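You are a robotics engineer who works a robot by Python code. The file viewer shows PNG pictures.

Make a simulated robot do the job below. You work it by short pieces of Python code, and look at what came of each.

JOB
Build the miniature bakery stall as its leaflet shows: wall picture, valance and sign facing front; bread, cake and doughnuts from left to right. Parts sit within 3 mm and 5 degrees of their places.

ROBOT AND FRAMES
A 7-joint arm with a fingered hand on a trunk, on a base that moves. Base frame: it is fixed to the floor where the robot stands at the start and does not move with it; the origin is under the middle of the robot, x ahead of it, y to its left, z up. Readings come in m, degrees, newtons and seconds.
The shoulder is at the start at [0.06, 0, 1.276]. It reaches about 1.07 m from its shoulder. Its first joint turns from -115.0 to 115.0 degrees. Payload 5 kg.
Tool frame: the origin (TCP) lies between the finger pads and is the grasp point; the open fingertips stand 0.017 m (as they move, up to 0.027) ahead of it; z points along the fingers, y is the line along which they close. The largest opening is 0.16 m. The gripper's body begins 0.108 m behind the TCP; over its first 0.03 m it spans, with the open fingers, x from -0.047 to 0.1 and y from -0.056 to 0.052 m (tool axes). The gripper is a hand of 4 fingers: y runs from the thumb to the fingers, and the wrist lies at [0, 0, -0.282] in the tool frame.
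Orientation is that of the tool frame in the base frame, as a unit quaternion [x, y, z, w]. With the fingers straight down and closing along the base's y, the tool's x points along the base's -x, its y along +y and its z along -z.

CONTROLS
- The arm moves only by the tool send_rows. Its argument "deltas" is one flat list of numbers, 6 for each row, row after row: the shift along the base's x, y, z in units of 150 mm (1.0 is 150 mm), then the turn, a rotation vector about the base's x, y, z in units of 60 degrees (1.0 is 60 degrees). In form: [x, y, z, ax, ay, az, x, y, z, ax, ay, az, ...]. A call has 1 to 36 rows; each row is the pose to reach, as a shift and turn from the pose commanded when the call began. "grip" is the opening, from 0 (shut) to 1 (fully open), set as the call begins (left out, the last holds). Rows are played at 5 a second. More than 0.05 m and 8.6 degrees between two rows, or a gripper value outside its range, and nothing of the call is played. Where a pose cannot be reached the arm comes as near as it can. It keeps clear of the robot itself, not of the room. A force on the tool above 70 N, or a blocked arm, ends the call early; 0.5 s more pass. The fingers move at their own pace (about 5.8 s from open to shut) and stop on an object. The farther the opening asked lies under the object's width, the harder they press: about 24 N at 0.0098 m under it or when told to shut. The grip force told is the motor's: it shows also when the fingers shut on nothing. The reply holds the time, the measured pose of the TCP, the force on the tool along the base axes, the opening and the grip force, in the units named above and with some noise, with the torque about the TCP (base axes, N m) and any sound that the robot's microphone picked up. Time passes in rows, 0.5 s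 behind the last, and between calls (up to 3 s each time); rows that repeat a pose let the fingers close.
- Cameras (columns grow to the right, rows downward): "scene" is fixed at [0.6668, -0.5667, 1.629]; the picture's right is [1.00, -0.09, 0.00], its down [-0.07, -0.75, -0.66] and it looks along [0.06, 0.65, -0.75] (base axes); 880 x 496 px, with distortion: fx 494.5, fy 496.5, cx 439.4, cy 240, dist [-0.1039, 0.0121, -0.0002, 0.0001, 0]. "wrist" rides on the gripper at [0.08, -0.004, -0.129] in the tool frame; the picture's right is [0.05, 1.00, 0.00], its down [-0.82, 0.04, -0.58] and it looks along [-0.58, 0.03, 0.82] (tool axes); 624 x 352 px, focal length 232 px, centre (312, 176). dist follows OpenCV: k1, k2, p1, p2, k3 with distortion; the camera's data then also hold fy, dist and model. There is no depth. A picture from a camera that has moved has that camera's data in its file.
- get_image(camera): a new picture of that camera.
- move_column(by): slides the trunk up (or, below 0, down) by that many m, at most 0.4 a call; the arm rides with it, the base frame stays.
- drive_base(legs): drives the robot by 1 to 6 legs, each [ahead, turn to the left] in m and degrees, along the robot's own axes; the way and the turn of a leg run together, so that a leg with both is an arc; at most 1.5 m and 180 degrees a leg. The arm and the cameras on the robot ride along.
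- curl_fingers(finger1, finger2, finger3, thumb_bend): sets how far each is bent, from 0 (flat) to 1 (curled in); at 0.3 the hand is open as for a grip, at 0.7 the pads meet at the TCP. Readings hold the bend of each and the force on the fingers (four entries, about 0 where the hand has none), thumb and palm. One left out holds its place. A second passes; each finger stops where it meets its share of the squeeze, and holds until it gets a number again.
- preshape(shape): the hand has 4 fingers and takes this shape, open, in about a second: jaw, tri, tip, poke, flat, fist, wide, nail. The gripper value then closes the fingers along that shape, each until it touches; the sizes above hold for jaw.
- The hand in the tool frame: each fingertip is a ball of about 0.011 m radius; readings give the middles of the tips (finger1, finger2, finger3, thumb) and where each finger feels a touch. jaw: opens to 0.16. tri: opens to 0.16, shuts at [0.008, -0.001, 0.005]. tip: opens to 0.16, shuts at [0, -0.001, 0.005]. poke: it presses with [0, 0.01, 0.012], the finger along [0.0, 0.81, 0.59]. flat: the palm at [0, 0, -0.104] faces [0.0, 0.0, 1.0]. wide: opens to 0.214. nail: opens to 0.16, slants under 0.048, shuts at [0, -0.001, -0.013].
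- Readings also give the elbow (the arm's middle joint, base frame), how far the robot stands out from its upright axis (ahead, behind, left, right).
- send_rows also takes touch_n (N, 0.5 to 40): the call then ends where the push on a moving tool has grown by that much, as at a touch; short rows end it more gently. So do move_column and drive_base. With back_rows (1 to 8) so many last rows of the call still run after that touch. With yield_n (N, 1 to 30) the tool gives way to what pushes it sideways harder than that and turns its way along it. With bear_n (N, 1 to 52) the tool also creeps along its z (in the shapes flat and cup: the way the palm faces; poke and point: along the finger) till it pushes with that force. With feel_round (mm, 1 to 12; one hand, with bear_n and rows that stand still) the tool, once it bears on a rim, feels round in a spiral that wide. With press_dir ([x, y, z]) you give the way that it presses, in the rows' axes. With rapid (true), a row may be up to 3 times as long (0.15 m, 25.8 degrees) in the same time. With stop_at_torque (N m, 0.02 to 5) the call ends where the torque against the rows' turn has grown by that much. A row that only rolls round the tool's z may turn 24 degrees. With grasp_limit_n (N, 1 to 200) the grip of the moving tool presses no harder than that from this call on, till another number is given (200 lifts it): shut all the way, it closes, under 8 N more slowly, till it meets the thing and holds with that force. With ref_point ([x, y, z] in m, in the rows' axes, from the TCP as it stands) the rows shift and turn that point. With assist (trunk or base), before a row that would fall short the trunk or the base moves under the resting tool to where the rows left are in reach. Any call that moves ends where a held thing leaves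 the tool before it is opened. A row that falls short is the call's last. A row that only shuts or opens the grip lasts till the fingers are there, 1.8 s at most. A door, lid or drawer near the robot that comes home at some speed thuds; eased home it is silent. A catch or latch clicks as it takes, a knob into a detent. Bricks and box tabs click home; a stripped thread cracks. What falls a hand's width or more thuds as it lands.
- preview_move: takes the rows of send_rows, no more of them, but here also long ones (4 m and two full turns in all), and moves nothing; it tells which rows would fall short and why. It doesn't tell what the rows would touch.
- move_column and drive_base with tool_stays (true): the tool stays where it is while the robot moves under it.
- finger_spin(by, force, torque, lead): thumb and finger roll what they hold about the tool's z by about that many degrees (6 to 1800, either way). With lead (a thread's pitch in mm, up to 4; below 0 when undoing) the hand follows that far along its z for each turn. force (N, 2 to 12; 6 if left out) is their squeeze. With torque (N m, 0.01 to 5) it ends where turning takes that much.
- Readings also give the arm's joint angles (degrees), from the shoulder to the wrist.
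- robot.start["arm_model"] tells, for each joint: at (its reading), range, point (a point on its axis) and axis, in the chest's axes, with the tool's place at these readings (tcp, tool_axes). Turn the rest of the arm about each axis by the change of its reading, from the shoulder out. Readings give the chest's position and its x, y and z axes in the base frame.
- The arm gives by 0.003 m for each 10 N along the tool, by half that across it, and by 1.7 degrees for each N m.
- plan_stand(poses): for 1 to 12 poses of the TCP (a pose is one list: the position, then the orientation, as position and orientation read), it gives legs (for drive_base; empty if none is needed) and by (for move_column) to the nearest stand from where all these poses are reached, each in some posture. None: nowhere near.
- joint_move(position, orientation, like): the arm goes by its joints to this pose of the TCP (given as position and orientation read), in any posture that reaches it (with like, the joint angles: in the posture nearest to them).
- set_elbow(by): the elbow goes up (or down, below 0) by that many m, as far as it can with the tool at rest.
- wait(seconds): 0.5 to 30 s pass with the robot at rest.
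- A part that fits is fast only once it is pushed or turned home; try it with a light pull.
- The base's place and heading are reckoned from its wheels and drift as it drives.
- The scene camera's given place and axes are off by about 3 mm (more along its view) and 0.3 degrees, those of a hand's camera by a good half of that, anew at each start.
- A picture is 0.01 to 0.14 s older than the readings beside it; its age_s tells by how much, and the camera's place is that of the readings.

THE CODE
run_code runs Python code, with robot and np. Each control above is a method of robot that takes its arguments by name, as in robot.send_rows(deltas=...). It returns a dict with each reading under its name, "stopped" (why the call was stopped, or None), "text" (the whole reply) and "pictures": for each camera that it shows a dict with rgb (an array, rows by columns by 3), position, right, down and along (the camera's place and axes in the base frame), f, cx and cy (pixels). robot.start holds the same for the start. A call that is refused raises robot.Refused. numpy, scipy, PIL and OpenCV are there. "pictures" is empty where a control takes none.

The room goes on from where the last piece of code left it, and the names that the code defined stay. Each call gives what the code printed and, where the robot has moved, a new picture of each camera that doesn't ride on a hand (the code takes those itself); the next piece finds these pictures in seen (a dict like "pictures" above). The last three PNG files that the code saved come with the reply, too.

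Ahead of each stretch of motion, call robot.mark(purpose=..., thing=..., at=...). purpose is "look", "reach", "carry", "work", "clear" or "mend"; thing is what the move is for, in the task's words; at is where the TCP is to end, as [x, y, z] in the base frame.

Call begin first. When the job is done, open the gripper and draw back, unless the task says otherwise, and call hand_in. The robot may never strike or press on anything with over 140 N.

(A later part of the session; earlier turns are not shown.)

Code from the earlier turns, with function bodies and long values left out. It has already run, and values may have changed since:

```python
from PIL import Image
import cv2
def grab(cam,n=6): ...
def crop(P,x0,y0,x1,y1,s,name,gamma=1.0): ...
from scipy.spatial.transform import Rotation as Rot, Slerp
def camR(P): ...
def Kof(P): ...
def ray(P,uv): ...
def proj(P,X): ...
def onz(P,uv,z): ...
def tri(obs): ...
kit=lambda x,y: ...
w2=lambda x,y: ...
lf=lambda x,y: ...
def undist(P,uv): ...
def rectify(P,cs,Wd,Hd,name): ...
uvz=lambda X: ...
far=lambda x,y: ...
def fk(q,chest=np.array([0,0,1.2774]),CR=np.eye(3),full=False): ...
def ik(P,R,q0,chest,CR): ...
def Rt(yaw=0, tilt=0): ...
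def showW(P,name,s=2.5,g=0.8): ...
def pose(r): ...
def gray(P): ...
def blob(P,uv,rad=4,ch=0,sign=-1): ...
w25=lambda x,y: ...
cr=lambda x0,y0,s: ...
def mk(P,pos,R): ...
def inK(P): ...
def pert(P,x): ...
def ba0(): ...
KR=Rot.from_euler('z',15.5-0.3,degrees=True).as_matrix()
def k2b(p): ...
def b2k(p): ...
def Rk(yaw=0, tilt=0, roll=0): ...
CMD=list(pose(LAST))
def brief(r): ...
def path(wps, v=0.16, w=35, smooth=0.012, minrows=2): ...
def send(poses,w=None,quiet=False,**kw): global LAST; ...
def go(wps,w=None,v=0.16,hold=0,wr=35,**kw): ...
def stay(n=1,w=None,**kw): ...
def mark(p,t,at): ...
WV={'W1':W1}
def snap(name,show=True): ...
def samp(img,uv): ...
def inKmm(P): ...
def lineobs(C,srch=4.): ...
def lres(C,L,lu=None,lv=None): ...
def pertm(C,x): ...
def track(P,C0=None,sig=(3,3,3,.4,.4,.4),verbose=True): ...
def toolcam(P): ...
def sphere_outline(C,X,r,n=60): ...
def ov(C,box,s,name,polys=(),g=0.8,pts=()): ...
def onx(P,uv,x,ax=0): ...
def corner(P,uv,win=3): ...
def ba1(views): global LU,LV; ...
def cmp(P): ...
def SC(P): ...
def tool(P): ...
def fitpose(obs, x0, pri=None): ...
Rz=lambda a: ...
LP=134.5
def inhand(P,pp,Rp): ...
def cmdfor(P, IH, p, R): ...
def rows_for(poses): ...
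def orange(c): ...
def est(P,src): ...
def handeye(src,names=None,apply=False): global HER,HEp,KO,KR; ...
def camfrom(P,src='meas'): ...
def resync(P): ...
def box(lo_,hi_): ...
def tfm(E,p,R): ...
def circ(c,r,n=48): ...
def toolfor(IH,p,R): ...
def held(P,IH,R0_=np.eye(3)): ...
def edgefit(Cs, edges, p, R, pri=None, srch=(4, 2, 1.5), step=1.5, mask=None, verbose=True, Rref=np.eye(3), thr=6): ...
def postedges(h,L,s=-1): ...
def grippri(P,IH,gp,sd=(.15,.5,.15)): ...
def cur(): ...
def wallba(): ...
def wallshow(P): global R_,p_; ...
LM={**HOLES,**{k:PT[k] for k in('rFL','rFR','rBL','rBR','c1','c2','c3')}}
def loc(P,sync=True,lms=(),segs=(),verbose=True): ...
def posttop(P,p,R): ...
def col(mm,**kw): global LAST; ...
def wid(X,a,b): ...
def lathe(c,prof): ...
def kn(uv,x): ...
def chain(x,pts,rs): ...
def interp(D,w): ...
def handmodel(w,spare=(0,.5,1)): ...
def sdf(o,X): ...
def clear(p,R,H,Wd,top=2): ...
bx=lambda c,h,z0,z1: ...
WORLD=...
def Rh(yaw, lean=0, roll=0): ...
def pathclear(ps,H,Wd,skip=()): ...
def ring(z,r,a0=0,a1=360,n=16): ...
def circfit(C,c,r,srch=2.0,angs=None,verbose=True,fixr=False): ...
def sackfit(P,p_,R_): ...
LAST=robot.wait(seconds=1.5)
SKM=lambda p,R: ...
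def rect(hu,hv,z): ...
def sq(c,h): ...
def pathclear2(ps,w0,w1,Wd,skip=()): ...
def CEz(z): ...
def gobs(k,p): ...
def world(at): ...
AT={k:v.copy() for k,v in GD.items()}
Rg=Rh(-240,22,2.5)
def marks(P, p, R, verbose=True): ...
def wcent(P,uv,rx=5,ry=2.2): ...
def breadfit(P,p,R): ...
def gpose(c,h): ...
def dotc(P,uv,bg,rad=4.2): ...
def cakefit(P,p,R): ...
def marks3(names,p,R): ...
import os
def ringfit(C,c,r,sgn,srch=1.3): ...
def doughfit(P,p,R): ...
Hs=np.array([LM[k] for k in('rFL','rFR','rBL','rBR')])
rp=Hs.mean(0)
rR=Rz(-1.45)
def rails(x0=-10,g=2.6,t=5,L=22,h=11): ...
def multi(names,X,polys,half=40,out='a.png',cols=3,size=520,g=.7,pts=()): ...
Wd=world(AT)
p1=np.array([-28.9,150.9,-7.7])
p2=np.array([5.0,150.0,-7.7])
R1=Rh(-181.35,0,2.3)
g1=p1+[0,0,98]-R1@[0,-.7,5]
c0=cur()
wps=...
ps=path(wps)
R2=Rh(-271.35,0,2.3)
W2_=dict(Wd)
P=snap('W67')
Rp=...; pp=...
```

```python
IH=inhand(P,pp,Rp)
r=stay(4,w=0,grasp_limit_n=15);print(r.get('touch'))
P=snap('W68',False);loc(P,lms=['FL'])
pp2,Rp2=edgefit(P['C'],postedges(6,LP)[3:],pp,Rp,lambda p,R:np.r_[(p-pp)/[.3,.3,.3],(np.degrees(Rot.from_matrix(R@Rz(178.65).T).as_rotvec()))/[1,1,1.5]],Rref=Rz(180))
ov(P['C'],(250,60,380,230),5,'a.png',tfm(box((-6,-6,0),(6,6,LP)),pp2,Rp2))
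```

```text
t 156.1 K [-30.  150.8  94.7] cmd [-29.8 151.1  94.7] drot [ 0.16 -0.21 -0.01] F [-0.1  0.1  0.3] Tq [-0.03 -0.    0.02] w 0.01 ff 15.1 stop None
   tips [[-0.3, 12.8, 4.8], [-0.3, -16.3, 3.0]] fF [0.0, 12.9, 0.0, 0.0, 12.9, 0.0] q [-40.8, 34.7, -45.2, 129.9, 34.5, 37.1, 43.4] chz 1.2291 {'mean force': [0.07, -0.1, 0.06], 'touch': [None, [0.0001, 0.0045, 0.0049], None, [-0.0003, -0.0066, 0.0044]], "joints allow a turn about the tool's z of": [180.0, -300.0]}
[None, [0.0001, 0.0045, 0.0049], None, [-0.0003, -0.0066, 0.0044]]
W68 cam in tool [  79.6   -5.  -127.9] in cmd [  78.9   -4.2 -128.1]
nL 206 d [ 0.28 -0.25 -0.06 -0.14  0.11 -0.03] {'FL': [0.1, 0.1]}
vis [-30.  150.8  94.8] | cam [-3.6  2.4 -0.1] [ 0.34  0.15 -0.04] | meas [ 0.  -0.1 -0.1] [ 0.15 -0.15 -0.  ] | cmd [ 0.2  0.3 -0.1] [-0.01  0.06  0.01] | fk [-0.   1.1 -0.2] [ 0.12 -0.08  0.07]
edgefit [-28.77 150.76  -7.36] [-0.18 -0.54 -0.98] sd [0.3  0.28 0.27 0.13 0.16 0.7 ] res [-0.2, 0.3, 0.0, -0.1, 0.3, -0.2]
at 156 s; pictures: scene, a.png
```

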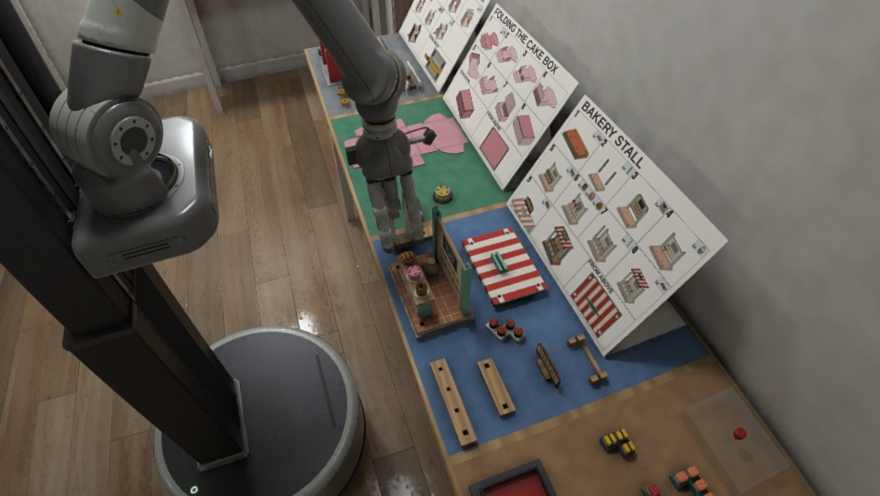

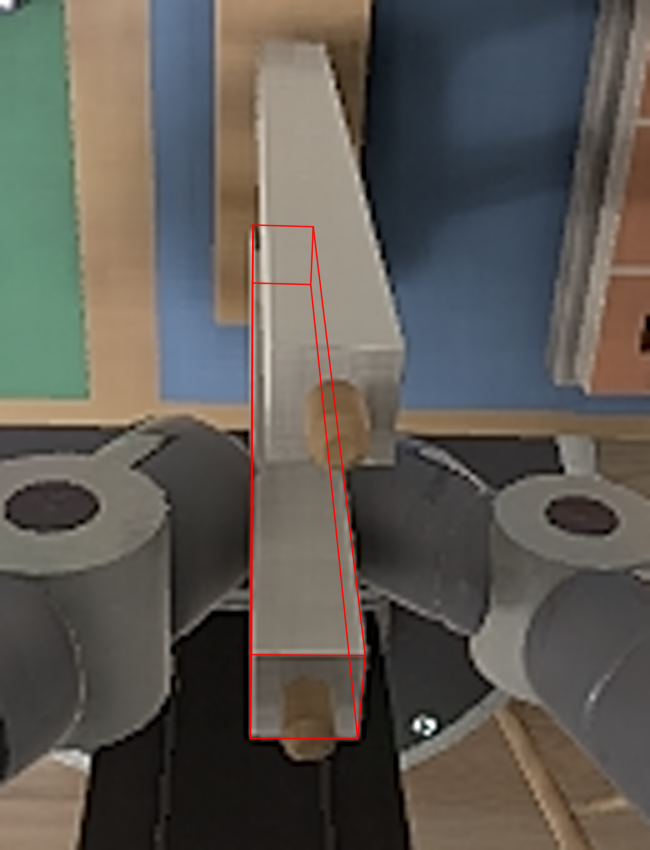

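```python
IH=inhand(P,pp2,Rp2);RP=Rz(180)
pt,Rt_=toolfor(IH,[-42,72,0],RP)
mark('carry','white front post',pt)
col(20)
P=snap('W69',False);loc(P,lms=['FL'])
p,R=held(P,IH,RP);gp=grippri(P,IH,(0,0,98),(.15,.25,.15))
p,R=edgefit(P['C'],postedges(6,LP)[3:],p,R,gp,Rref=RP)
ov(P['C'],(250,60,380,230),5,'b.png',tfm(box((-6,-6,0),(6,6,LP)),p,R))
p_,R_=held(P,IH,RP)
assert np.linalg.norm(p-p_)<5
IH=inhand(P,p,R)
pt,Rt_=toolfor(IH,[-42,72.3,16],RP)
Wd=world(AT);del Wd['p1']
wps=[(cur()+[-7,-12,9],None),(pt+[0,18,5],Rt_,.1),(pt,Rt_,.04)]
ps=path(wps);cl=pathclear(ps,handmodel(12),Wd);print(pt,cl)
assert cl[0][0]>4
go(wps)
P=snap('W70',False);loc(P)
p,R=held(P,IH,RP);p,R=edgefit(P['C'],postedges(6,LP),p,R,grippri(P,IH,(0,0,98)),Rref=RP)
print('peg tip',p+R@[0,0,-12])
ov(P['C'],(270,80,350,220),7,'a.png',tfm(box((-6,-6,0),(6,6,LP)),p,R)+[(circ(LM['FL'],3.3),1)])
```

```text
t 156.9 K [-29.8 149.9 113.8] cmd [-30.  150.8 114.8] drot [ 0.15 -0.15 -0.  ] F [ 0.1  0.2 -0.2] Tq [0.   0.01 0.  ] w 0.0099 ff 15.7 stop None
   tips [[-0.3, 12.8, 4.8], [-0.3, -16.3, 3.0]] fF [0.0, 13.0, 0.1, 0.1, 12.9, 0.0] q [-40.6, 34.7, -45.0, 129.9, 34.5, 36.9, 43.5] chz 1.2492 {'touch': [None, [0.0007, 0.0049, 0.0043], None, [0.0008, -0.0073, 0.0031]]}
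W69 cam in tool [  79.4   -5.7 -128.2] in cmd [  79.3   -4.4 -127.4]
nL 242 d [-0.14  0.67  0.38 -0.08  0.15 -0.03] {'FL': [0.4, 0.2]}
vis [-29.6 151.  114.6] | cam [-3.9  1.7 -0.5] [ 0.19  0.13 -0.06] | meas [-0.2 -1.2 -0.8] [ 0.12 -0.17  0.01] | cmd [-0.4 -0.2  0.2] [-0.04 -0.02  0.01] | fk [ 1.2  0.1 -0.4] [ 0.04 -0.14  0.05]
held at [-28.43 151.03  12.45] [-0.14 -0.52 -0.99]
edgefit [-28.54 151.58  12.5 ] [ 0.24 -0.46 -1.96] sd [0.64 0.72 0.14 0.33 0.31 0.94] res [0.0, 0.0, 0.0, -0.1, 0.3, -0.8]
held at [-28.43 151.03  12.45] [-0.14 -0.52 -0.99]
[-42.2572  72.1514 118.1199] [(19.3, 'thumb', 'p2', 0), (22.1, 'f2', 'p2', 0), (25.4, 'f1', 'BL', 0), (34.8, 'f2', 'bread', 7)]
t 159.0 K [-42.8  71.4 118.5] cmd [-42.3  72.2 118.1] drot [0.21 0.01 0.12] F [-0.1 -0.1  0.8] Tq [-0.01 -0.02 -0.02] w 0.0099 ff 15.1 stop None
   tips [[-0.3, 12.8, 4.8], [-0.3, -16.3, 3.0]] fF [0.0, 12.9, 0.1, 0.0, 12.9, 0.0] q [-29.0, 33.4, -44.6, 130.5, 32.3, 36.4, 32.0] chz 1.2491 {'touch': [None, [0.0005, 0.0055, 0.0055], None, [0.0001, -0.007, 0.004]], "joints allow a turn about the tool's z of": [200.0, -290.0]}
W70 cam in tool [  78.8   -5.8 -127.8] in cmd [  78.2   -4.7 -128.2]
nL 285 d [-0.15  0.75  0.52 -0.08  0.05 -0.02] {}
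vis [-43.   72.2 119. ] | cam [-4.1  2.5 -0.7] [ 0.37  0.12 -0.07] | meas [ 0.2 -0.7 -0.5] [ 0.12 -0.09 -0.01] | cmd [ 0.8 -0.  -0.9] [-0.1  -0.1  -0.13] | fk [ 0.4 -0.5 -0.8] [ 0.04 -0.02  0.05]
held at [-42.97  72.51  16.87] [0.1  0.1  0.13]
edgefit [-42.63  73.34  16.8 ] [ 0.43 -0.03 -1.16] sd [0.2  0.2  0.13 0.09 0.1  0.85] res [0.1, -0.0, -0.0, 0.0, 0.2, -0.0, 0.3, 0.1, -0.7]
peg tip [-42.6222  73.4335   4.8012]
at 159 s; pictures: scene, b.png, a.png
```

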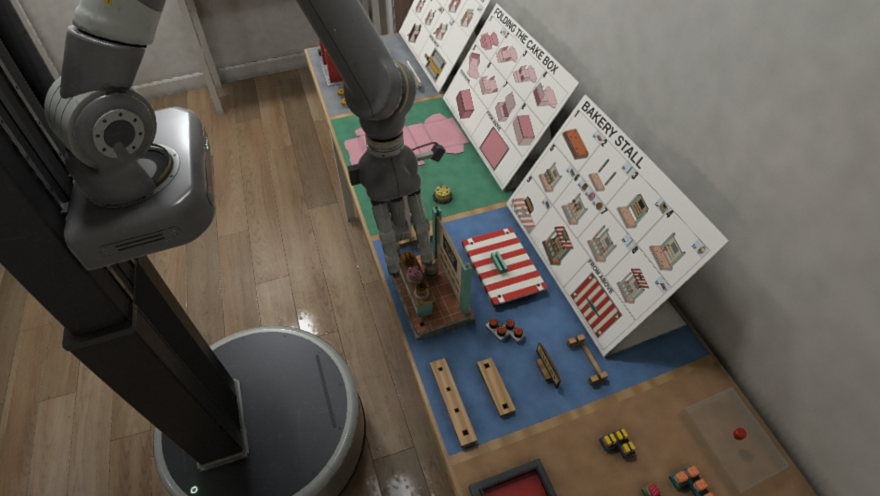

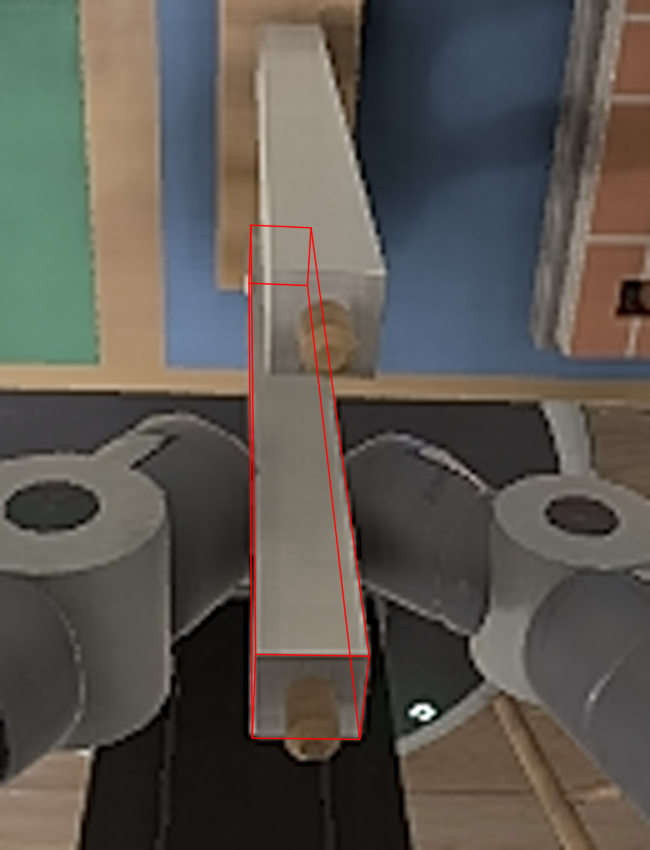

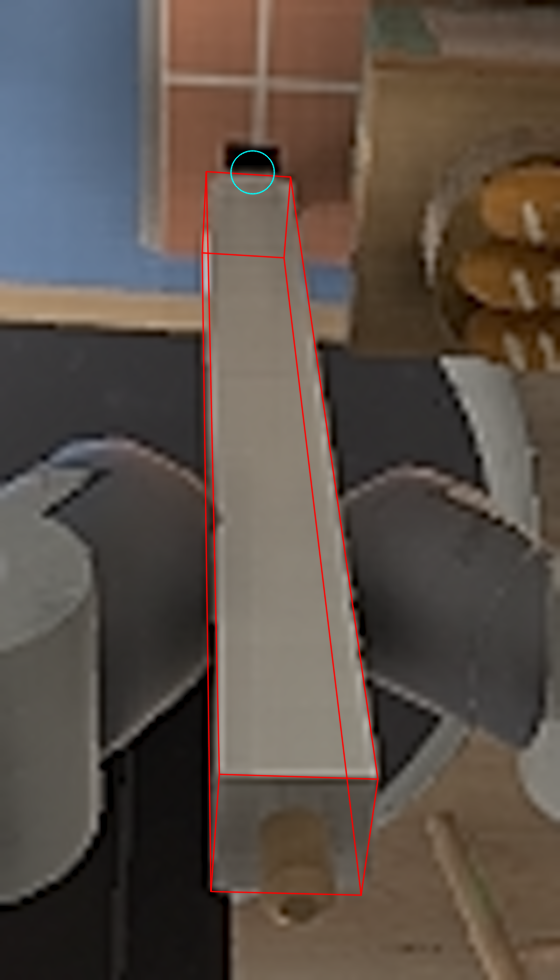

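```python
IH=inhand(P,p,R)
pt,Rt_=toolfor(IH,[-42,72,15],Rz(179.6))
go([(pt,Rt_,.03)])
P=snap('W71',False);loc(P)
p,R=held(P,IH,RP);p,R=edgefit(P['C'],postedges(6,LP),p,R,grippri(P,IH,(0,0,98)),Rref=RP)
e=(p+R@[0,0,-12]-LM['FL']);print('peg tip',e)
if abs(e[:2]).max()<1.25:
    col(-(p[2]+.3),touch_n=4.5)
    P=snap('W72',False);loc(P)
    p,R=held(P,IH,RP);p,R=edgefit(P['C'],postedges(6,LP),p,R,grippri(P,IH,(0,0,98)),Rref=RP)
ov(P['C'],(270,80,350,220),7,'a.png',tfm(box((-6,-6,0),(6,6,LP)),p,R)+[(circ(LM['FL'],3.3),1)])
```

```text
t 160.0 K [-40.9  70.7 116.9] cmd [-42.3  71.6 117.2] drot [-0.17 -0.36  0.16] F [-0.1 -1.   0.2] Tq [-0.    0.   -0.01] w 0.0099 ff 14.7 stop None
   tips [[-0.3, 12.8, 4.8], [-0.3, -16.3, 3.0]] fF [0.1, 12.9, 0.0, 0.0, 12.9, 0.0] q [-28.9, 33.7, -44.1, 130.5, 32.8, 35.2, 31.6] chz 1.2492 {'touch': [None, [-0.0003, 0.0054, 0.0049], None, [-0.0003, -0.0073, 0.0037]], "joints allow a turn about the tool's z of": [200.0, -290.0]}
W71 cam in tool [  80.4   -5.4 -127.6] in cmd [  81.    -5.1 -127.8]
nL 302 d [-0.15 -0.08 -0.08  0.01  0.06  0.01] {}
vis [-40.9  70.7 116.2] | cam [-2.4  2.8  0.1] [ 0.16  0.05 -0.1 ] | meas [0.1 0.  0.7] [-0.04 -0.06 -0.03] | cmd [-1.4  1.   1. ] [ 0.13  0.3  -0.19] | fk [ 0.5  0.1 -0.7] [ 0.02 -0.07  0.02]
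held at [-40.04  70.81  14.05] [-0.13 -0.3  -0.21]
edgefit [-40.26  70.81  14.02] [-0.16 -0.16 -1.02] sd [0.19 0.2  0.13 0.09 0.1  0.91] res [-0.0, -0.1, -0.0, 0.0, 0.1, -0.3, 0.1, 0.2, -0.8]
peg tip [ 1.7746 -1.2188  2.0229]
at 160 s; pictures: scene, a.png
```

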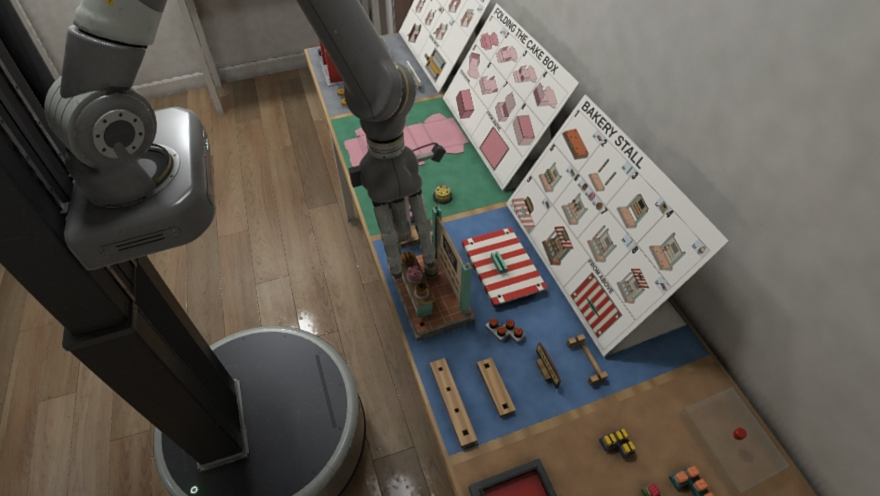

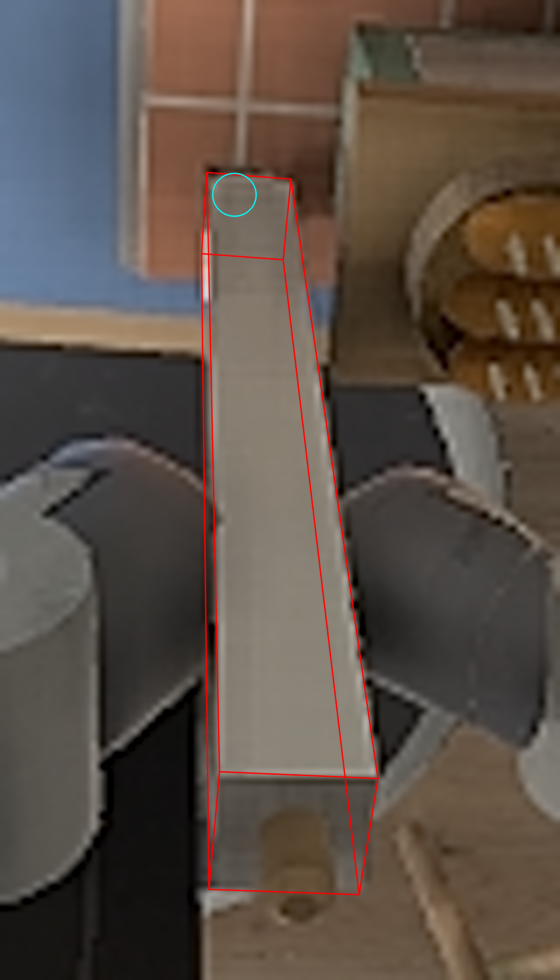

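```python
pv=robot.preview_move(deltas=[0]*6);print({k:v for k,v in pv.items() if k!='pictures'})
```

```text
{'stopped': None, 'text': 'every row is in reach\nfingertips at the last pose, as now bent (base frame): [[0.699, -0.027, 0.959], [0.647, 0.042, 0.954], [0.642, -0.046, 0.96], [0.639, 0.07, 0.955]]', 'every row is in reach': '', 'fingertips at the last pose, as now bent (base frame)': [[0.699, -0.027, 0.959], [0.647, 0.042, 0.954], [0.642, -0.046, 0.96], [0.639, 0.07, 0.955]]}
at 160 s; pictures: scene
```

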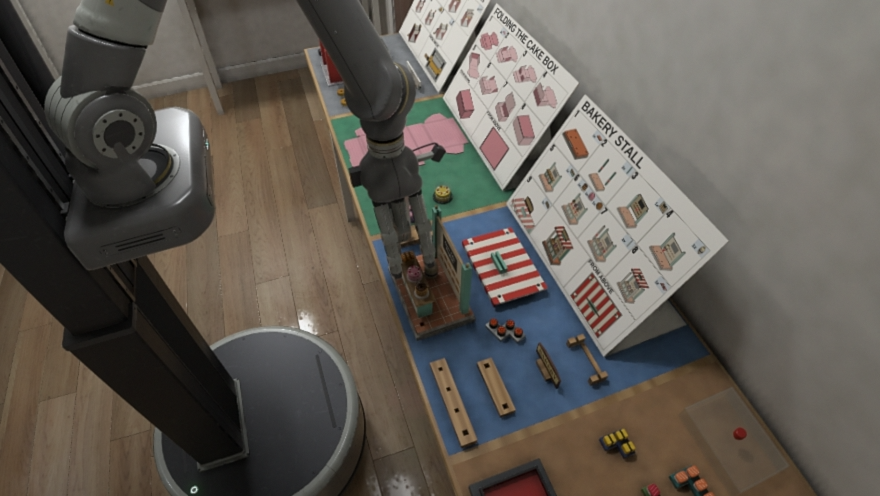

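```python
KEY='fingertips at the last pose, as now bent (base frame)'
def cmdpose(n=8):
    T=[]
    for i in range(n):
        s=((i+.5)/n-.5)*1e-3
        T.append(np.array(robot.preview_move(deltas=[s/.15]*3+[0]*3)[KEY])-s)
    T=np.mean(T,0);F=np.array(LAST['fingertips'])
    R,_=Rot.align_vectors(T-T.mean(0),F-F.mean(0));R=R.as_matrix()
    return T[[1,3]].mean(0)-R@F[[1,3]].mean(0),R
pc,Rc_=cmdpose();pt_,Rv=tool(P)
print('ctl cmd',b2k(pc).round(2),'vis',pt_.round(2),'my cmd',b2k(P['cmd'][0]).round(2),'rot vs vis',np.degrees(Rot.from_matrix(KR.T@Rc_@Rv.T).as_rotvec()).round(2))
E=[]
for k,W in WV.items():
    if 'C' in W and 'cmd' in W:
        a,b=tool(W);E.append((k,(b2k(W['cmd'][0])-a).round(1).tolist(),np.degrees(Rot.from_matrix(KR.T@W['cmd'][1]@b.T).as_rotvec()).round(2).tolist()))
for e_ in E:
    if np.abs(e_[2]).max()>.12: print(e_)
```

```text
ctl cmd [-41.2   71.23 116.59] vis [-40.92  70.65 116.24] my cmd [-42.34  71.61 117.2 ] rot vs vis [ 0.31 -0.31 -0.29]
('W2', [0.9, 0.7, 1.1], [0.28, -0.3, 0.09])
('W3', [0.1, 1.7, -0.1], [0.2, -0.34, 0.19])
('W4', [0.2, 1.3, 0.1], [0.18, -0.34, 0.2])
('W5', [0.0, -0.4, -0.4], [0.16, -0.26, 0.36])
('W6', [-0.4, 1.6, 0.1], [0.26, -0.07, 0.12])
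('W7', [0.5, -0.9, 0.3], [-0.25, -0.11, -0.17])
('W8', [1.0, -0.7, -0.9], [0.16, 0.14, -0.08])
('W9', [-0.2, 0.6, 0.6], [0.11, 0.21, -0.06])
('W12', [0.6, -0.1, -1.8], [-0.1, -0.01, 0.14])
('W13', [0.0, -1.4, 1.7], [0.32, 0.02, 0.19])
('W14', [0.9, 1.2, -0.1], [-0.14, -0.13, -0.15])
('W16', [0.3, 0.3, -1.1], [0.04, 0.03, 0.13])
('W18', [-0.1, -0.3, 3.5], [-0.08, -0.16, -0.18])
('W19', [-1.7, -0.7, -2.3], [0.17, -0.08, 0.12])
('W20', [0.9, -0.4, 1.7], [-0.2, -0.17, 0.07])
('W27', [1.9, 0.1, -0.2], [0.12, 0.02, 0.25])
('W28', [-1.1, 0.2, -0.7], [0.04, 0.02, -0.27])
('W35', [-1.7, 0.5, -0.4], [0.21, -0.07, 0.17])
('W36', [1.0, -0.3, 0.3], [-0.25, 0.11, 0.15])
('W38', [1.0, -0.5, -0.4], [0.26, -0.13, -0.39])
('W39', [-0.5, -0.0, -0.5], [0.21, 0.41, 0.22])
('W40', [-0.2, -0.3, -0.8], [-0.46, -0.32, 0.11])
('W41', [-0.5, 0.1, 0.3], [0.5, 0.07, -0.13])
('W44', [0.7, -0.8, 1.3], [-0.21, 0.19, -0.18])
('W45', [-0.7, 1.3, -2.3], [0.27, 0.04, 0.4])
('W46', [-0.5, -0.6, 1.8], [-0.23, -0.2, -0.12])
('W47', [0.6, 0.3, -0.5], [0.06, 0.04, 0.16])
('W49', [-0.9, -0.2, 0.2], [0.02, -0.01, -0.24])
('W51', [0.5, 0.5, -2.2], [0.22, 0.04, -0.26])
('W55', [-1.1, 0.4, -0.5], [-0.03, -0.01, 0.24])
('W58', [0.4, -0.5, -0.8], [0.14, -0.12, -0.19])
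('W61', [-1.0, 1.1, -0.4], [0.23, 0.25, -0.16])
('W64', [0.1, 0.2, 0.1], [-0.3, -0.12, 0.36])
('W67', [0.9, -0.7, 0.6], [0.01, -0.13, 0.17])
('W70', [0.8, -0.0, -0.9], [-0.1, -0.1, -0.13])
('W71', [-1.4, 1.0, 1.0], [0.13, 0.3, -0.19])
at 160 s; pictures: scene
```

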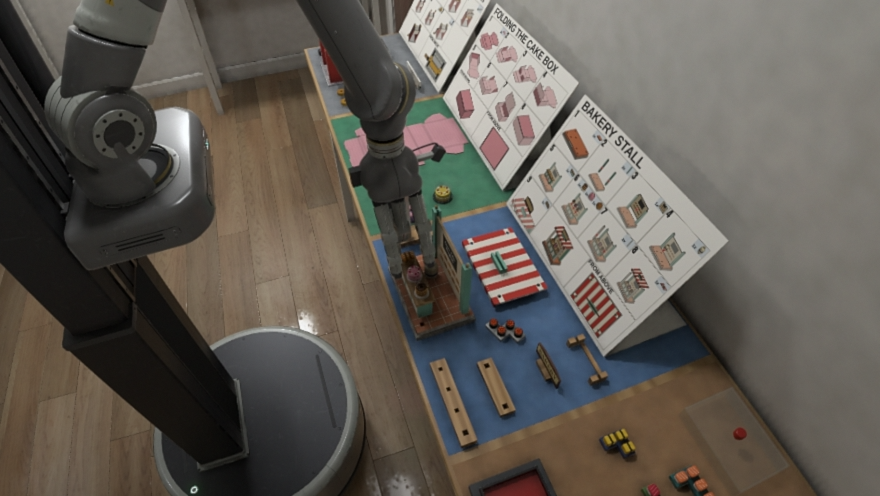

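```python
def sync2(P,moved=True):
    pc,_=cmdpose(6);pt_,Rv=tool(P);Rv=KR@Rv
    if moved:
        CMD[0]=.6*pc+.4*(k2b(pt_)+P['cmd'][0])/2
        CMD[1]=Rot.from_rotvec(.5*Rot.from_matrix(P['cmd'][1]@Rv.T).as_rotvec()).as_matrix()@Rv
    else: CMD[0]=.7*pc+.3*k2b(pt_);CMD[1]=Rv
    print('ctl-vis',(b2k(pc)-pt_).round(2))
sync2(P)
IH=inhand(P,p,R)
pt,Rt_=toolfor(IH,[-42,72,14],Rz(179.3))
go([(pt,Rt_,.03)])
P=snap('W72',False);loc(P)
p,R=held(P,IH,RP);p,R=edgefit(P['C'],postedges(6,LP),p,R,grippri(P,IH,(0,0,98)),Rref=RP)
e=(p+R@[0,0,-12]-LM['FL']);print('peg tip',e)
if abs(e[:2]).max()<1.3:
    col(-(p[2]+.3),touch_n=4.5)
    P=snap('W73',False);loc(P)
    p,R=held(P,IH,RP);p,R=edgefit(P['C'],postedges(6,LP),p,R,grippri(P,IH,(0,0,98)),Rref=RP)
ov(P['C'],(270,80,350,220),7,'a.png',tfm(box((-6,-6,0),(6,6,LP)),p,R)+[(circ(LM['FL'],3.3),1)])
```

```text
ctl-vis [-0.26  0.55  0.39]
t 160.8 K [-42.4  69.9 117.2] cmd [-42.4  71.5 116.2] drot [-0.1  -0.32  0.23] F [ 0.6 -0.2  0.5] Tq [0.   0.01 0.05] w 0.0099 ff 14.6 stop None
   tips [[-0.3, 12.8, 4.8], [-0.3, -16.3, 3.0]] fF [0.0, 13.0, 0.0, 0.1, 13.0, 0.1] q [-28.8, 33.4, -43.9, 131.0, 32.9, 34.7, 31.1] chz 1.2491 {'touch': [None, [-0.0001, 0.0049, 0.0057], None, [0.0004, -0.0075, 0.0048]], "joints allow a turn about the tool's z of": [200.0, -290.0]}
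W72 cam in tool [  78.5   -6.2 -127.1] in cmd [  77.6   -5.  -128.5]
nL 289 d [-0.6   0.55  0.06 -0.04  0.04 -0.11] {}
vis [-43.6  71.2 116.3] | cam [-3.4  1.7 -0.1] [0.13 0.06 0.04] | meas [ 1.2 -1.4  1. ] [ 0.06 -0.09  0.11] | cmd [ 1.2  0.3 -0.1] [ 0.16  0.23 -0.12] | fk [ 0.3  0.1 -1.2] [0.01 0.01 0.12]
held at [-42.79  71.4   14.06] [-0.16 -0.24 -0.58]
edgefit [-42.52  71.5   14.03] [-0.1  -0.37 -0.43] sd [0.19 0.2  0.12 0.09 0.1  0.78] res [0.0, -0.1, 0.0, -0.0, 0.2, -0.2, 0.1, 0.1, -0.6]
peg tip [-0.4439 -0.5252  2.0307]
t 162.1 K [-43.9  72.1 111.6] cmd [-43.6  71.2 108.5] drot [ 0.06 -0.09  0.11] F [ 0.1 -0.9 -0.2] Tq [ 0.04 -0.01  0.01] w 0.0099 ff 14.4 stop the force on the tool changed by as much as was asked; the commanded pose is now the measured one
   tips [[-0.3, 12.8, 4.8], [-0.3, -16.3, 3.0]] fF [0.0, 13.1, 0.0, 0.0, 13.2, 0.0] q [-29.8, 33.2, -45.1, 130.9, 32.6, 35.5, 31.0] chz 1.2413 {'touch': [None, [-0.0005, 0.0051, 0.0048], None, [0.0008, -0.0068, 0.0039]]}
W73 cam in tool [  80.4   -3.7 -127. ] in cmd [  79.9   -4.3 -130.3]
nL 284 d [ 0.36 -0.59 -0.36 -0.05  0.04 -0.01] {}
vis [-43.5  71.1 111.3] | cam [-3.2  1.8 -0.6] [ 0.28  0.21 -0.03] | meas [-0.5  0.9  0.4] [ 0.09 -0.05  0.02] | cmd [-0.1  0.1 -2.8] [ 0.02  0.04 -0.09] | fk [-0.1  0.5  0.2] [ 0.02 -0.04  0.  ]
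held at [-42.58  71.27   9.05] [-0.18 -0.28 -0.49]
edgefit [-41.4   71.74   9.04] [ 0.16 -0.89  1.77] sd [0.21 0.18 0.13 0.09 0.11 0.84] res [0.1, 0.0, 0.0, -0.1, 0.2, 0.2, -1.1, 0.2, -0.3]
at 162 s; pictures: scene, a.png
```

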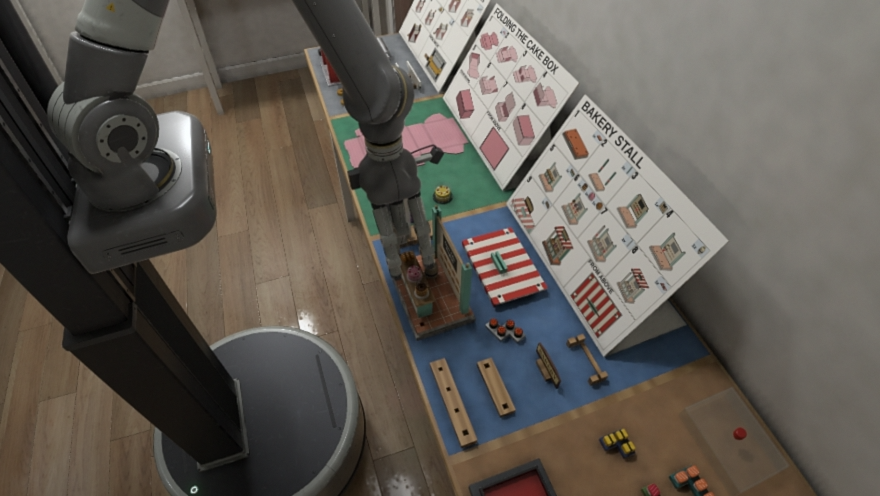

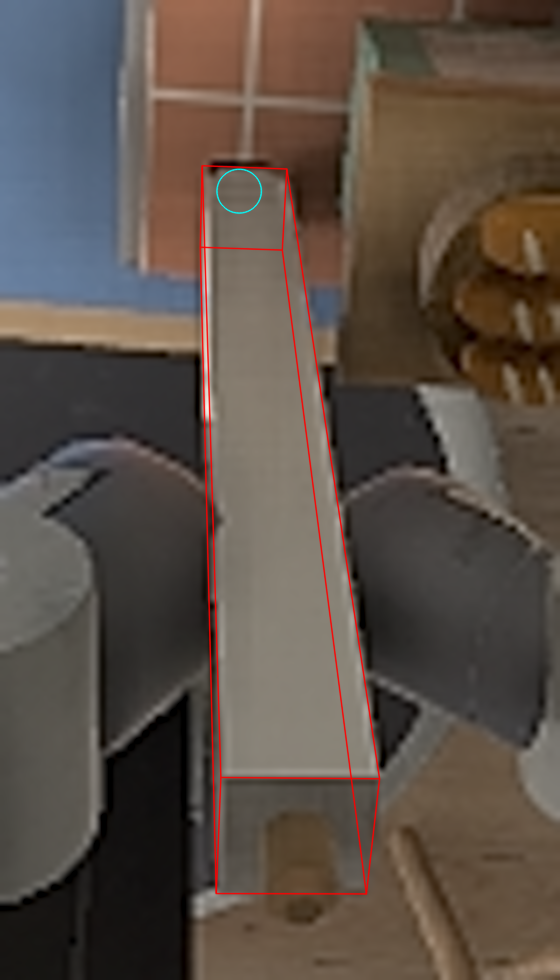

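```python
IH=inhand(P,p,R)
col(-9.4,touch_n=6)
P=snap('W74',False);loc(P)
p,R=held(P,IH,RP);p,R=edgefit(P['C'],postedges(6,LP),p,R,grippri(P,IH,(0,0,98)),Rref=RP)
ov(P['C'],(270,80,350,220),7,'a.png',tfm(box((-6,-6,0),(6,6,LP)),p,R)+[(circ(LM['FL'],3.3),1)])
```

```text
t 163.3 K [-42.4  71.5 102.7] cmd [-43.5  71.2 101.9] drot [ 0.09 -0.05  0.02] F [-0.3  0.1 -0.3] Tq [ 0.04 -0.    0.02] w 0.0099 ff 14.7 stop None
   tips [[-0.3, 12.8, 4.8], [-0.3, -16.3, 3.0]] fF [0.0, 12.9, 0.0, 0.1, 13.1, 0.0] q [-29.3, 33.5, -44.5, 130.9, 33.1, 35.1, 30.8] chz 1.2353 {'touch': [None, [0.0008, 0.0054, 0.0051], None, [-0.0001, -0.0066, 0.0044]]}
W74 cam in tool [  79.    -3.9 -127.6] in cmd [  80.    -4.  -128.5]
nL 283 d [-0.36  0.17 -0.61 -0.05  0.06 -0.04] {}
vis [-43.   71.5 102.1] | cam [-3.3  1.4  0.1] [ 0.3   0.02 -0.11] | meas [0.6 0.1 0.7] [ 0.08 -0.09  0.05] | cmd [-0.5 -0.3 -0.2] [-0.01 -0.04  0.03] | fk [ 0.5 -0.3  0.4] [ 0.02 -0.04  0.02]
held at [-40.99  72.09  -0.16] [ 0.17 -0.85  1.74]
edgefit [-41.98  71.86  -0.02] [ 0.14 -0.35  3.21] sd [0.16 0.2  0.12 0.09 0.08 0.99] res [-0.1, -0.1, 0.1, -0.0, 0.2, 0.0, -0.1, 0.1, -0.5]
at 163 s; pictures: scene, a.png
```

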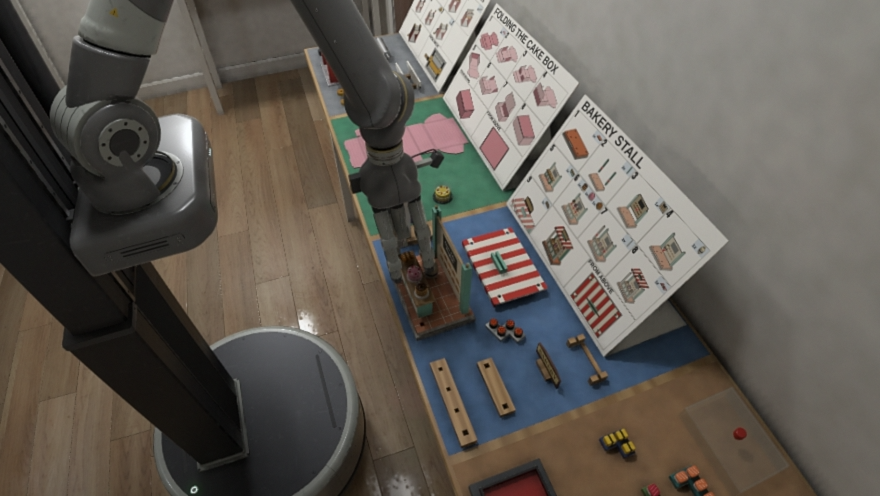

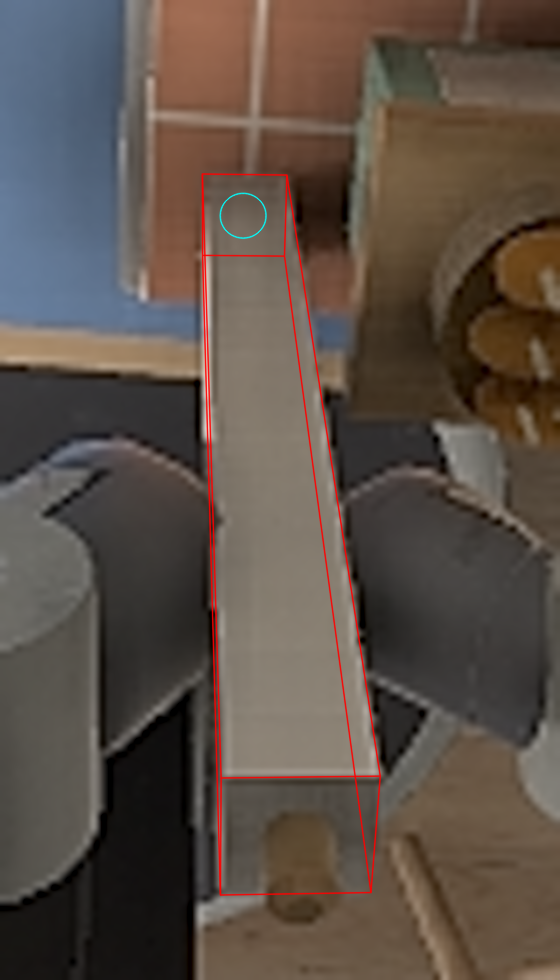

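```python
T=[]
for k in('W68','W69','W70','W72','W73','W74'):
    a=cv2.resize(WV[k]['fl'][180:216,294:330],None,fx=14,fy=14,interpolation=cv2.INTER_CUBIC);a=np.ascontiguousarray((255*(np.clip(a,0,255)/255)**.8).astype(np.uint8));cv2.putText(a,k,(3,15),0,.5,(255,255,255));T.append(a)
Image.fromarray(np.vstack([np.hstack(T[:3]),np.hstack(T[3:])])).save('a.png')
for y0 in(-3,0,3):
    edgefit(P['C'],postedges(6,LP),p,Rot.from_rotvec(np.radians([.14,-.35,y0])).as_matrix()@RP,grippri(P,IH,(0,0,98)),Rref=RP,srch=(1.2,1,1))
```

```text
edgefit [-41.96  71.84  -0.01] [ 0.11 -0.36  2.79] sd [0.16 0.2  0.12 0.09 0.08 0.95] res [-0.0, -0.2, 0.1, -0.0, 0.2, 0.0, -0.1, 0.2, -0.4]
edgefit [-41.96  71.88  -0.01] [ 0.13 -0.35  2.85] sd [0.16 0.19 0.13 0.09 0.08 0.95] res [-0.1, -0.1, 0.1, -0.0, 0.2, 0.0, -0.1, 0.2, -0.4]
edgefit [-41.98  71.85  -0.02] [ 0.14 -0.35  3.2 ] sd [0.16 0.19 0.12 0.08 0.08 0.99] res [-0.0, -0.1, 0.1, -0.0, 0.2, 0.0, -0.1, 0.1, -0.5]
at 163 s; pictures: a.png
```

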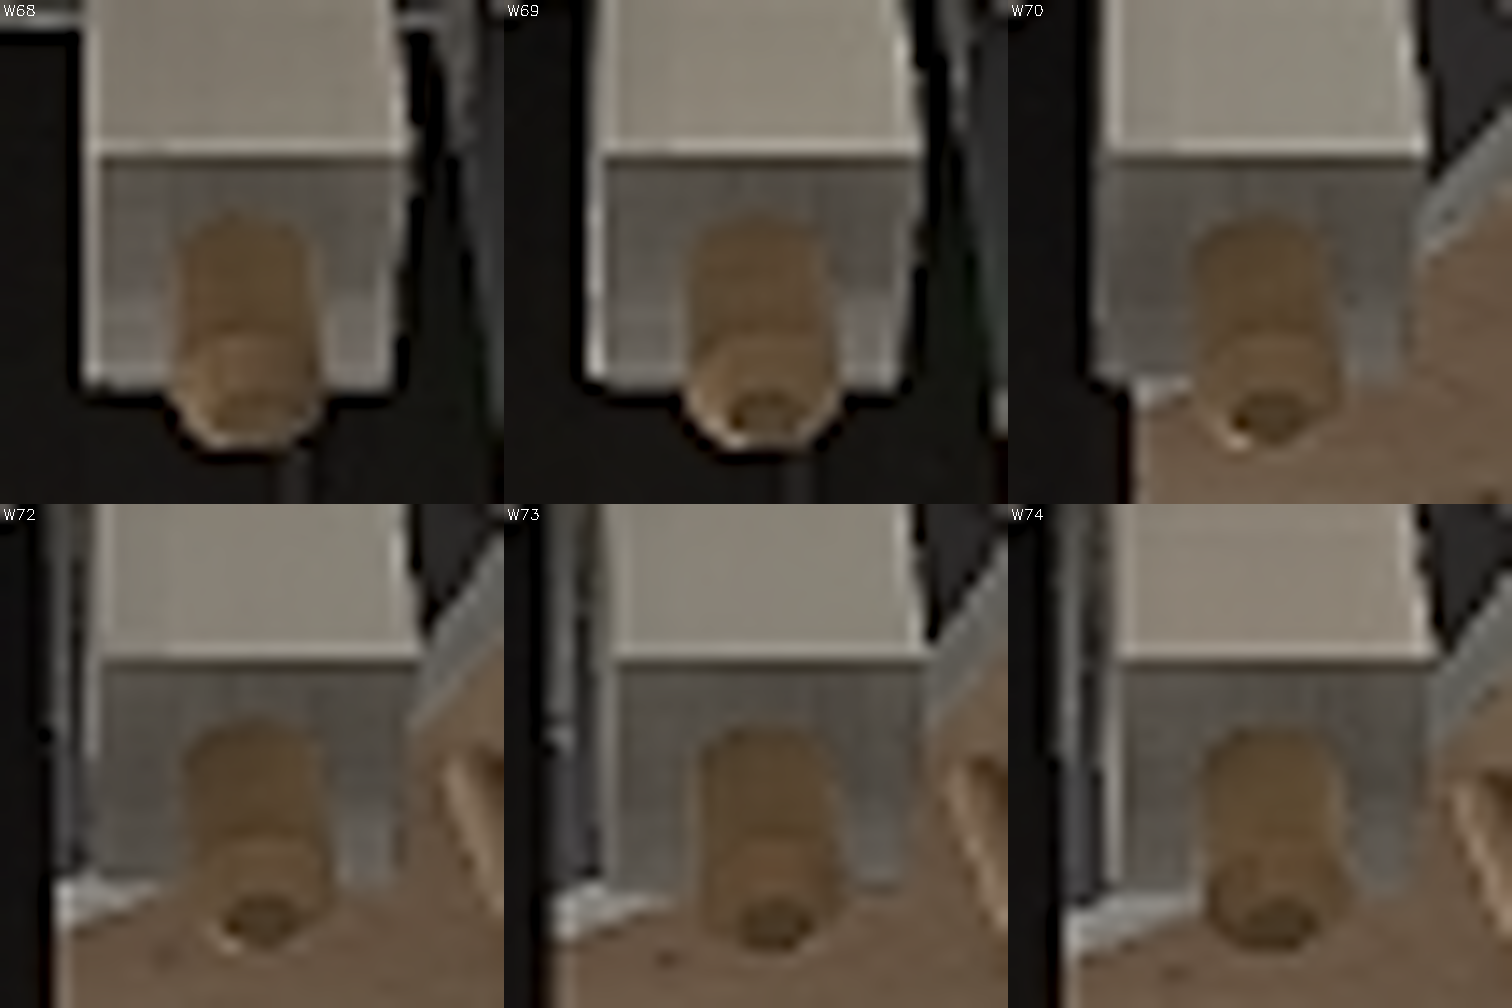

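```python
mark('clear','white front post',cur()+[0,0,60])
stay(2,w=28)
P=snap('W75',False);loc(P)
pFL,RFL=edgefit(P['C'],postedges(6,LP),[-42,72,0],RP,lambda p,R:[p[2]/.2],Rref=RP)
ov(P['C'],(270,80,350,220),7,'a.png',tfm(box((-6,-6,0),(6,6,LP)),pFL,RFL))
del WORLD['p1'];WORLD['FL']=bx((-42,72),(6,6),0,143)
Wd=world(AT);sync2(P,False)
R2=Rh(-271.35,0,2.8);g2=p2+[0,0,116]-R2@[0,-1,4.5]
c0=cur()
wps=[(c0+[0,0,58],None,.13),((-22,108,176),Rh(-235,0,2.6)),(g2+[0,0,50],R2),(g2+[0,0,15],None,.1),(g2,None,.05)]
ps=path(wps,w=40);print(g2,len(ps),pathclear(ps,handmodel(28),Wd))
print(robot.preview_move(deltas=rows_for(ps))['text'])
```

```text
t 164.9 K [-42.6  71.5 102.6] cmd [-43.   71.5 102.1] drot [ 0.08 -0.09  0.05] F [-0.5 -0.2 -0.1] Tq [ 0.   -0.02 -0.  ] w 0.0299 ff 0.0 stop None
   tips [[0.0, 23.2, 5.6], [0.3, -26.9, 3.8]] fF [0.0, 0.1, 0.0, 0.0, 0.0, 0.0] q [-29.3, 33.5, -44.5, 130.9, 33.1, 35.1, 30.8] chz 1.2354 {'mean force': [-0.04, 0.1, 0.16], "joints allow a turn about the tool's z of": [200.0, -290.0]}
W75 cam in tool [  79.1   -3.9 -127.5] in cmd [  79.3   -3.8 -128.2]
nL 275 d [-0.48  0.19 -0.8  -0.08  0.07 -0.04] {}
vis [-43.2  71.4 101.9] | cam [-3.2  1.4  0.1] [ 0.3   0.02 -0.11] | meas [0.6 0.1 0.7] [ 0.1  -0.1   0.05] | cmd [0.2 0.1 0.2] [ 0.03 -0.01  0.  ] | fk [ 0.7 -0.2  0.6] [ 0.05 -0.05  0.02]
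edgefit [-42.15  71.68   0.06] [-0.02 -0.27  2.8 ] sd [0.17 0.21 0.19 0.1  0.09 0.81] res [-0.0, -0.2, 0.1, -0.4, 0.5, -0.1, 0.6, 0.4, -0.1]
ctl-vis [ 0.04 -0.74 -0.22]
[  4.2212 150.0184 112.8435] 20 [(7.6, 'thumb', 'FL', 0), (7.7, 'f2', 'FL', 3), (8.0, 'thumb', 'p2', 16), (8.5, 'f2', 'p2', 16)]
every row is in reach
fingertips at the last pose, as now bent (base frame): [[0.556, 0.084, 0.973], [0.643, 0.137, 0.95], [0.539, 0.142, 0.976], [0.693, 0.149, 0.949]]
at 165 s; pictures: scene, a.png
```

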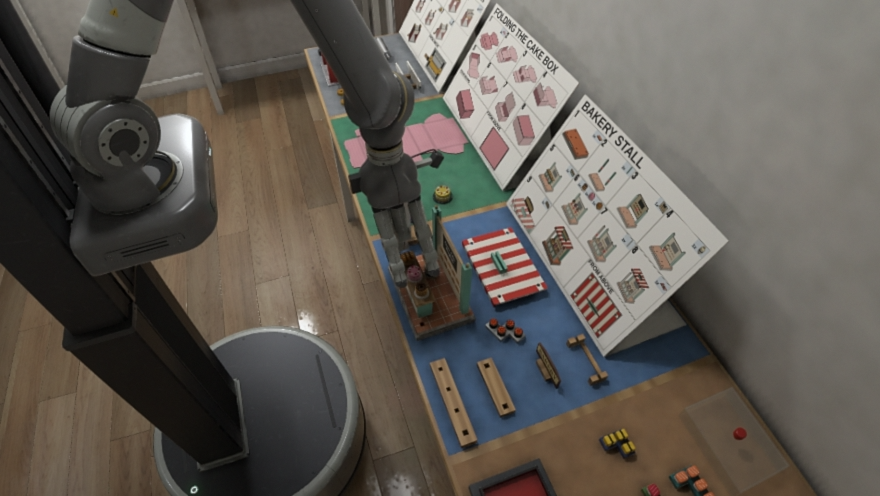

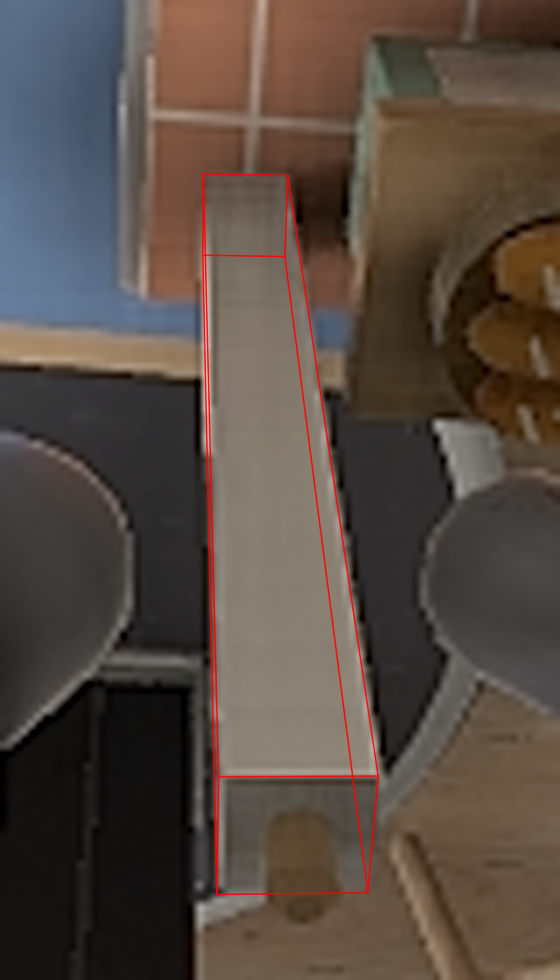

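```python
mark('reach','second white front post',g2)
go(wps,wr=40)
P=snap('W76');loc(P,lms=['rFL'])
RP=Rz(90)
pp,Rp=edgefit(P['C'],postedges(6,LP),p2,Rz(88.65),lambda p,R:np.r_[(p[2]+7.7)/.2,(np.degrees(Rot.from_matrix(R@Rz(88.65).T).as_rotvec()))/[.4,.4,4]],Rref=RP)
ov(P['C'],(270,70,350,210),7,'a.png',tfm(box((-6,-6,0),(6,6,LP)),pp,Rp))
print(inhand(P,pp+Rp@[0,0,116],Rp)[0])
```

```text
t 169.2 K [  3.9 151.  112.7] cmd [  4.2 150.  112.8] drot [-0.07  0.16  0.05] F [ 0.6 -0.3  0.6] Tq [-0.01 -0.02  0.01] w 0.03 ff 0.1 stop None
   tips [[0.0, 23.2, 5.6], [0.3, -26.9, 3.8]] fF [0.1, 0.1, 0.0, 0.0, 0.1, 0.0] q [-52.8, 53.6, -66.6, 121.7, 44.6, 65.8, 111.6] chz 1.2354 {"joints allow a turn about the tool's z of": [100.0, -360.0]}
W76 cam in tool [  80.9   -1.9 -128.7] in cmd [  79.8   -2.1 -128.6]
nL 68 d [-0.27  0.31  0.13  0.02  0.03 -0.01] {'rFL': [0.0, -0.1]}
vis [  3.4 151.3 113.1] | cam [-0.1  1.6  0.3] [ 0.11 -0.27 -0.  ] | meas [ 0.5 -0.3 -0.4] [-0.03 -0.06  0.  ] | cmd [ 0.8 -1.3 -0.3] [ 0.03 -0.23 -0.05] | fk [ 0.1 -0.4  0.1] [-0.    0.01  0.03]
edgefit [  4.82 149.51  -7.69] [-0.12  0.08 -1.64] sd [0.25 0.18 0.2  0.09 0.11 0.98] res [-0.0, -0.7, 0.1, 0.3, 0.1, -0.1, 0.1, 0.1, -0.3]
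[ 1.5047 -1.8509  4.7408]
at 169 s; pictures: scene, w.png, a.png
```

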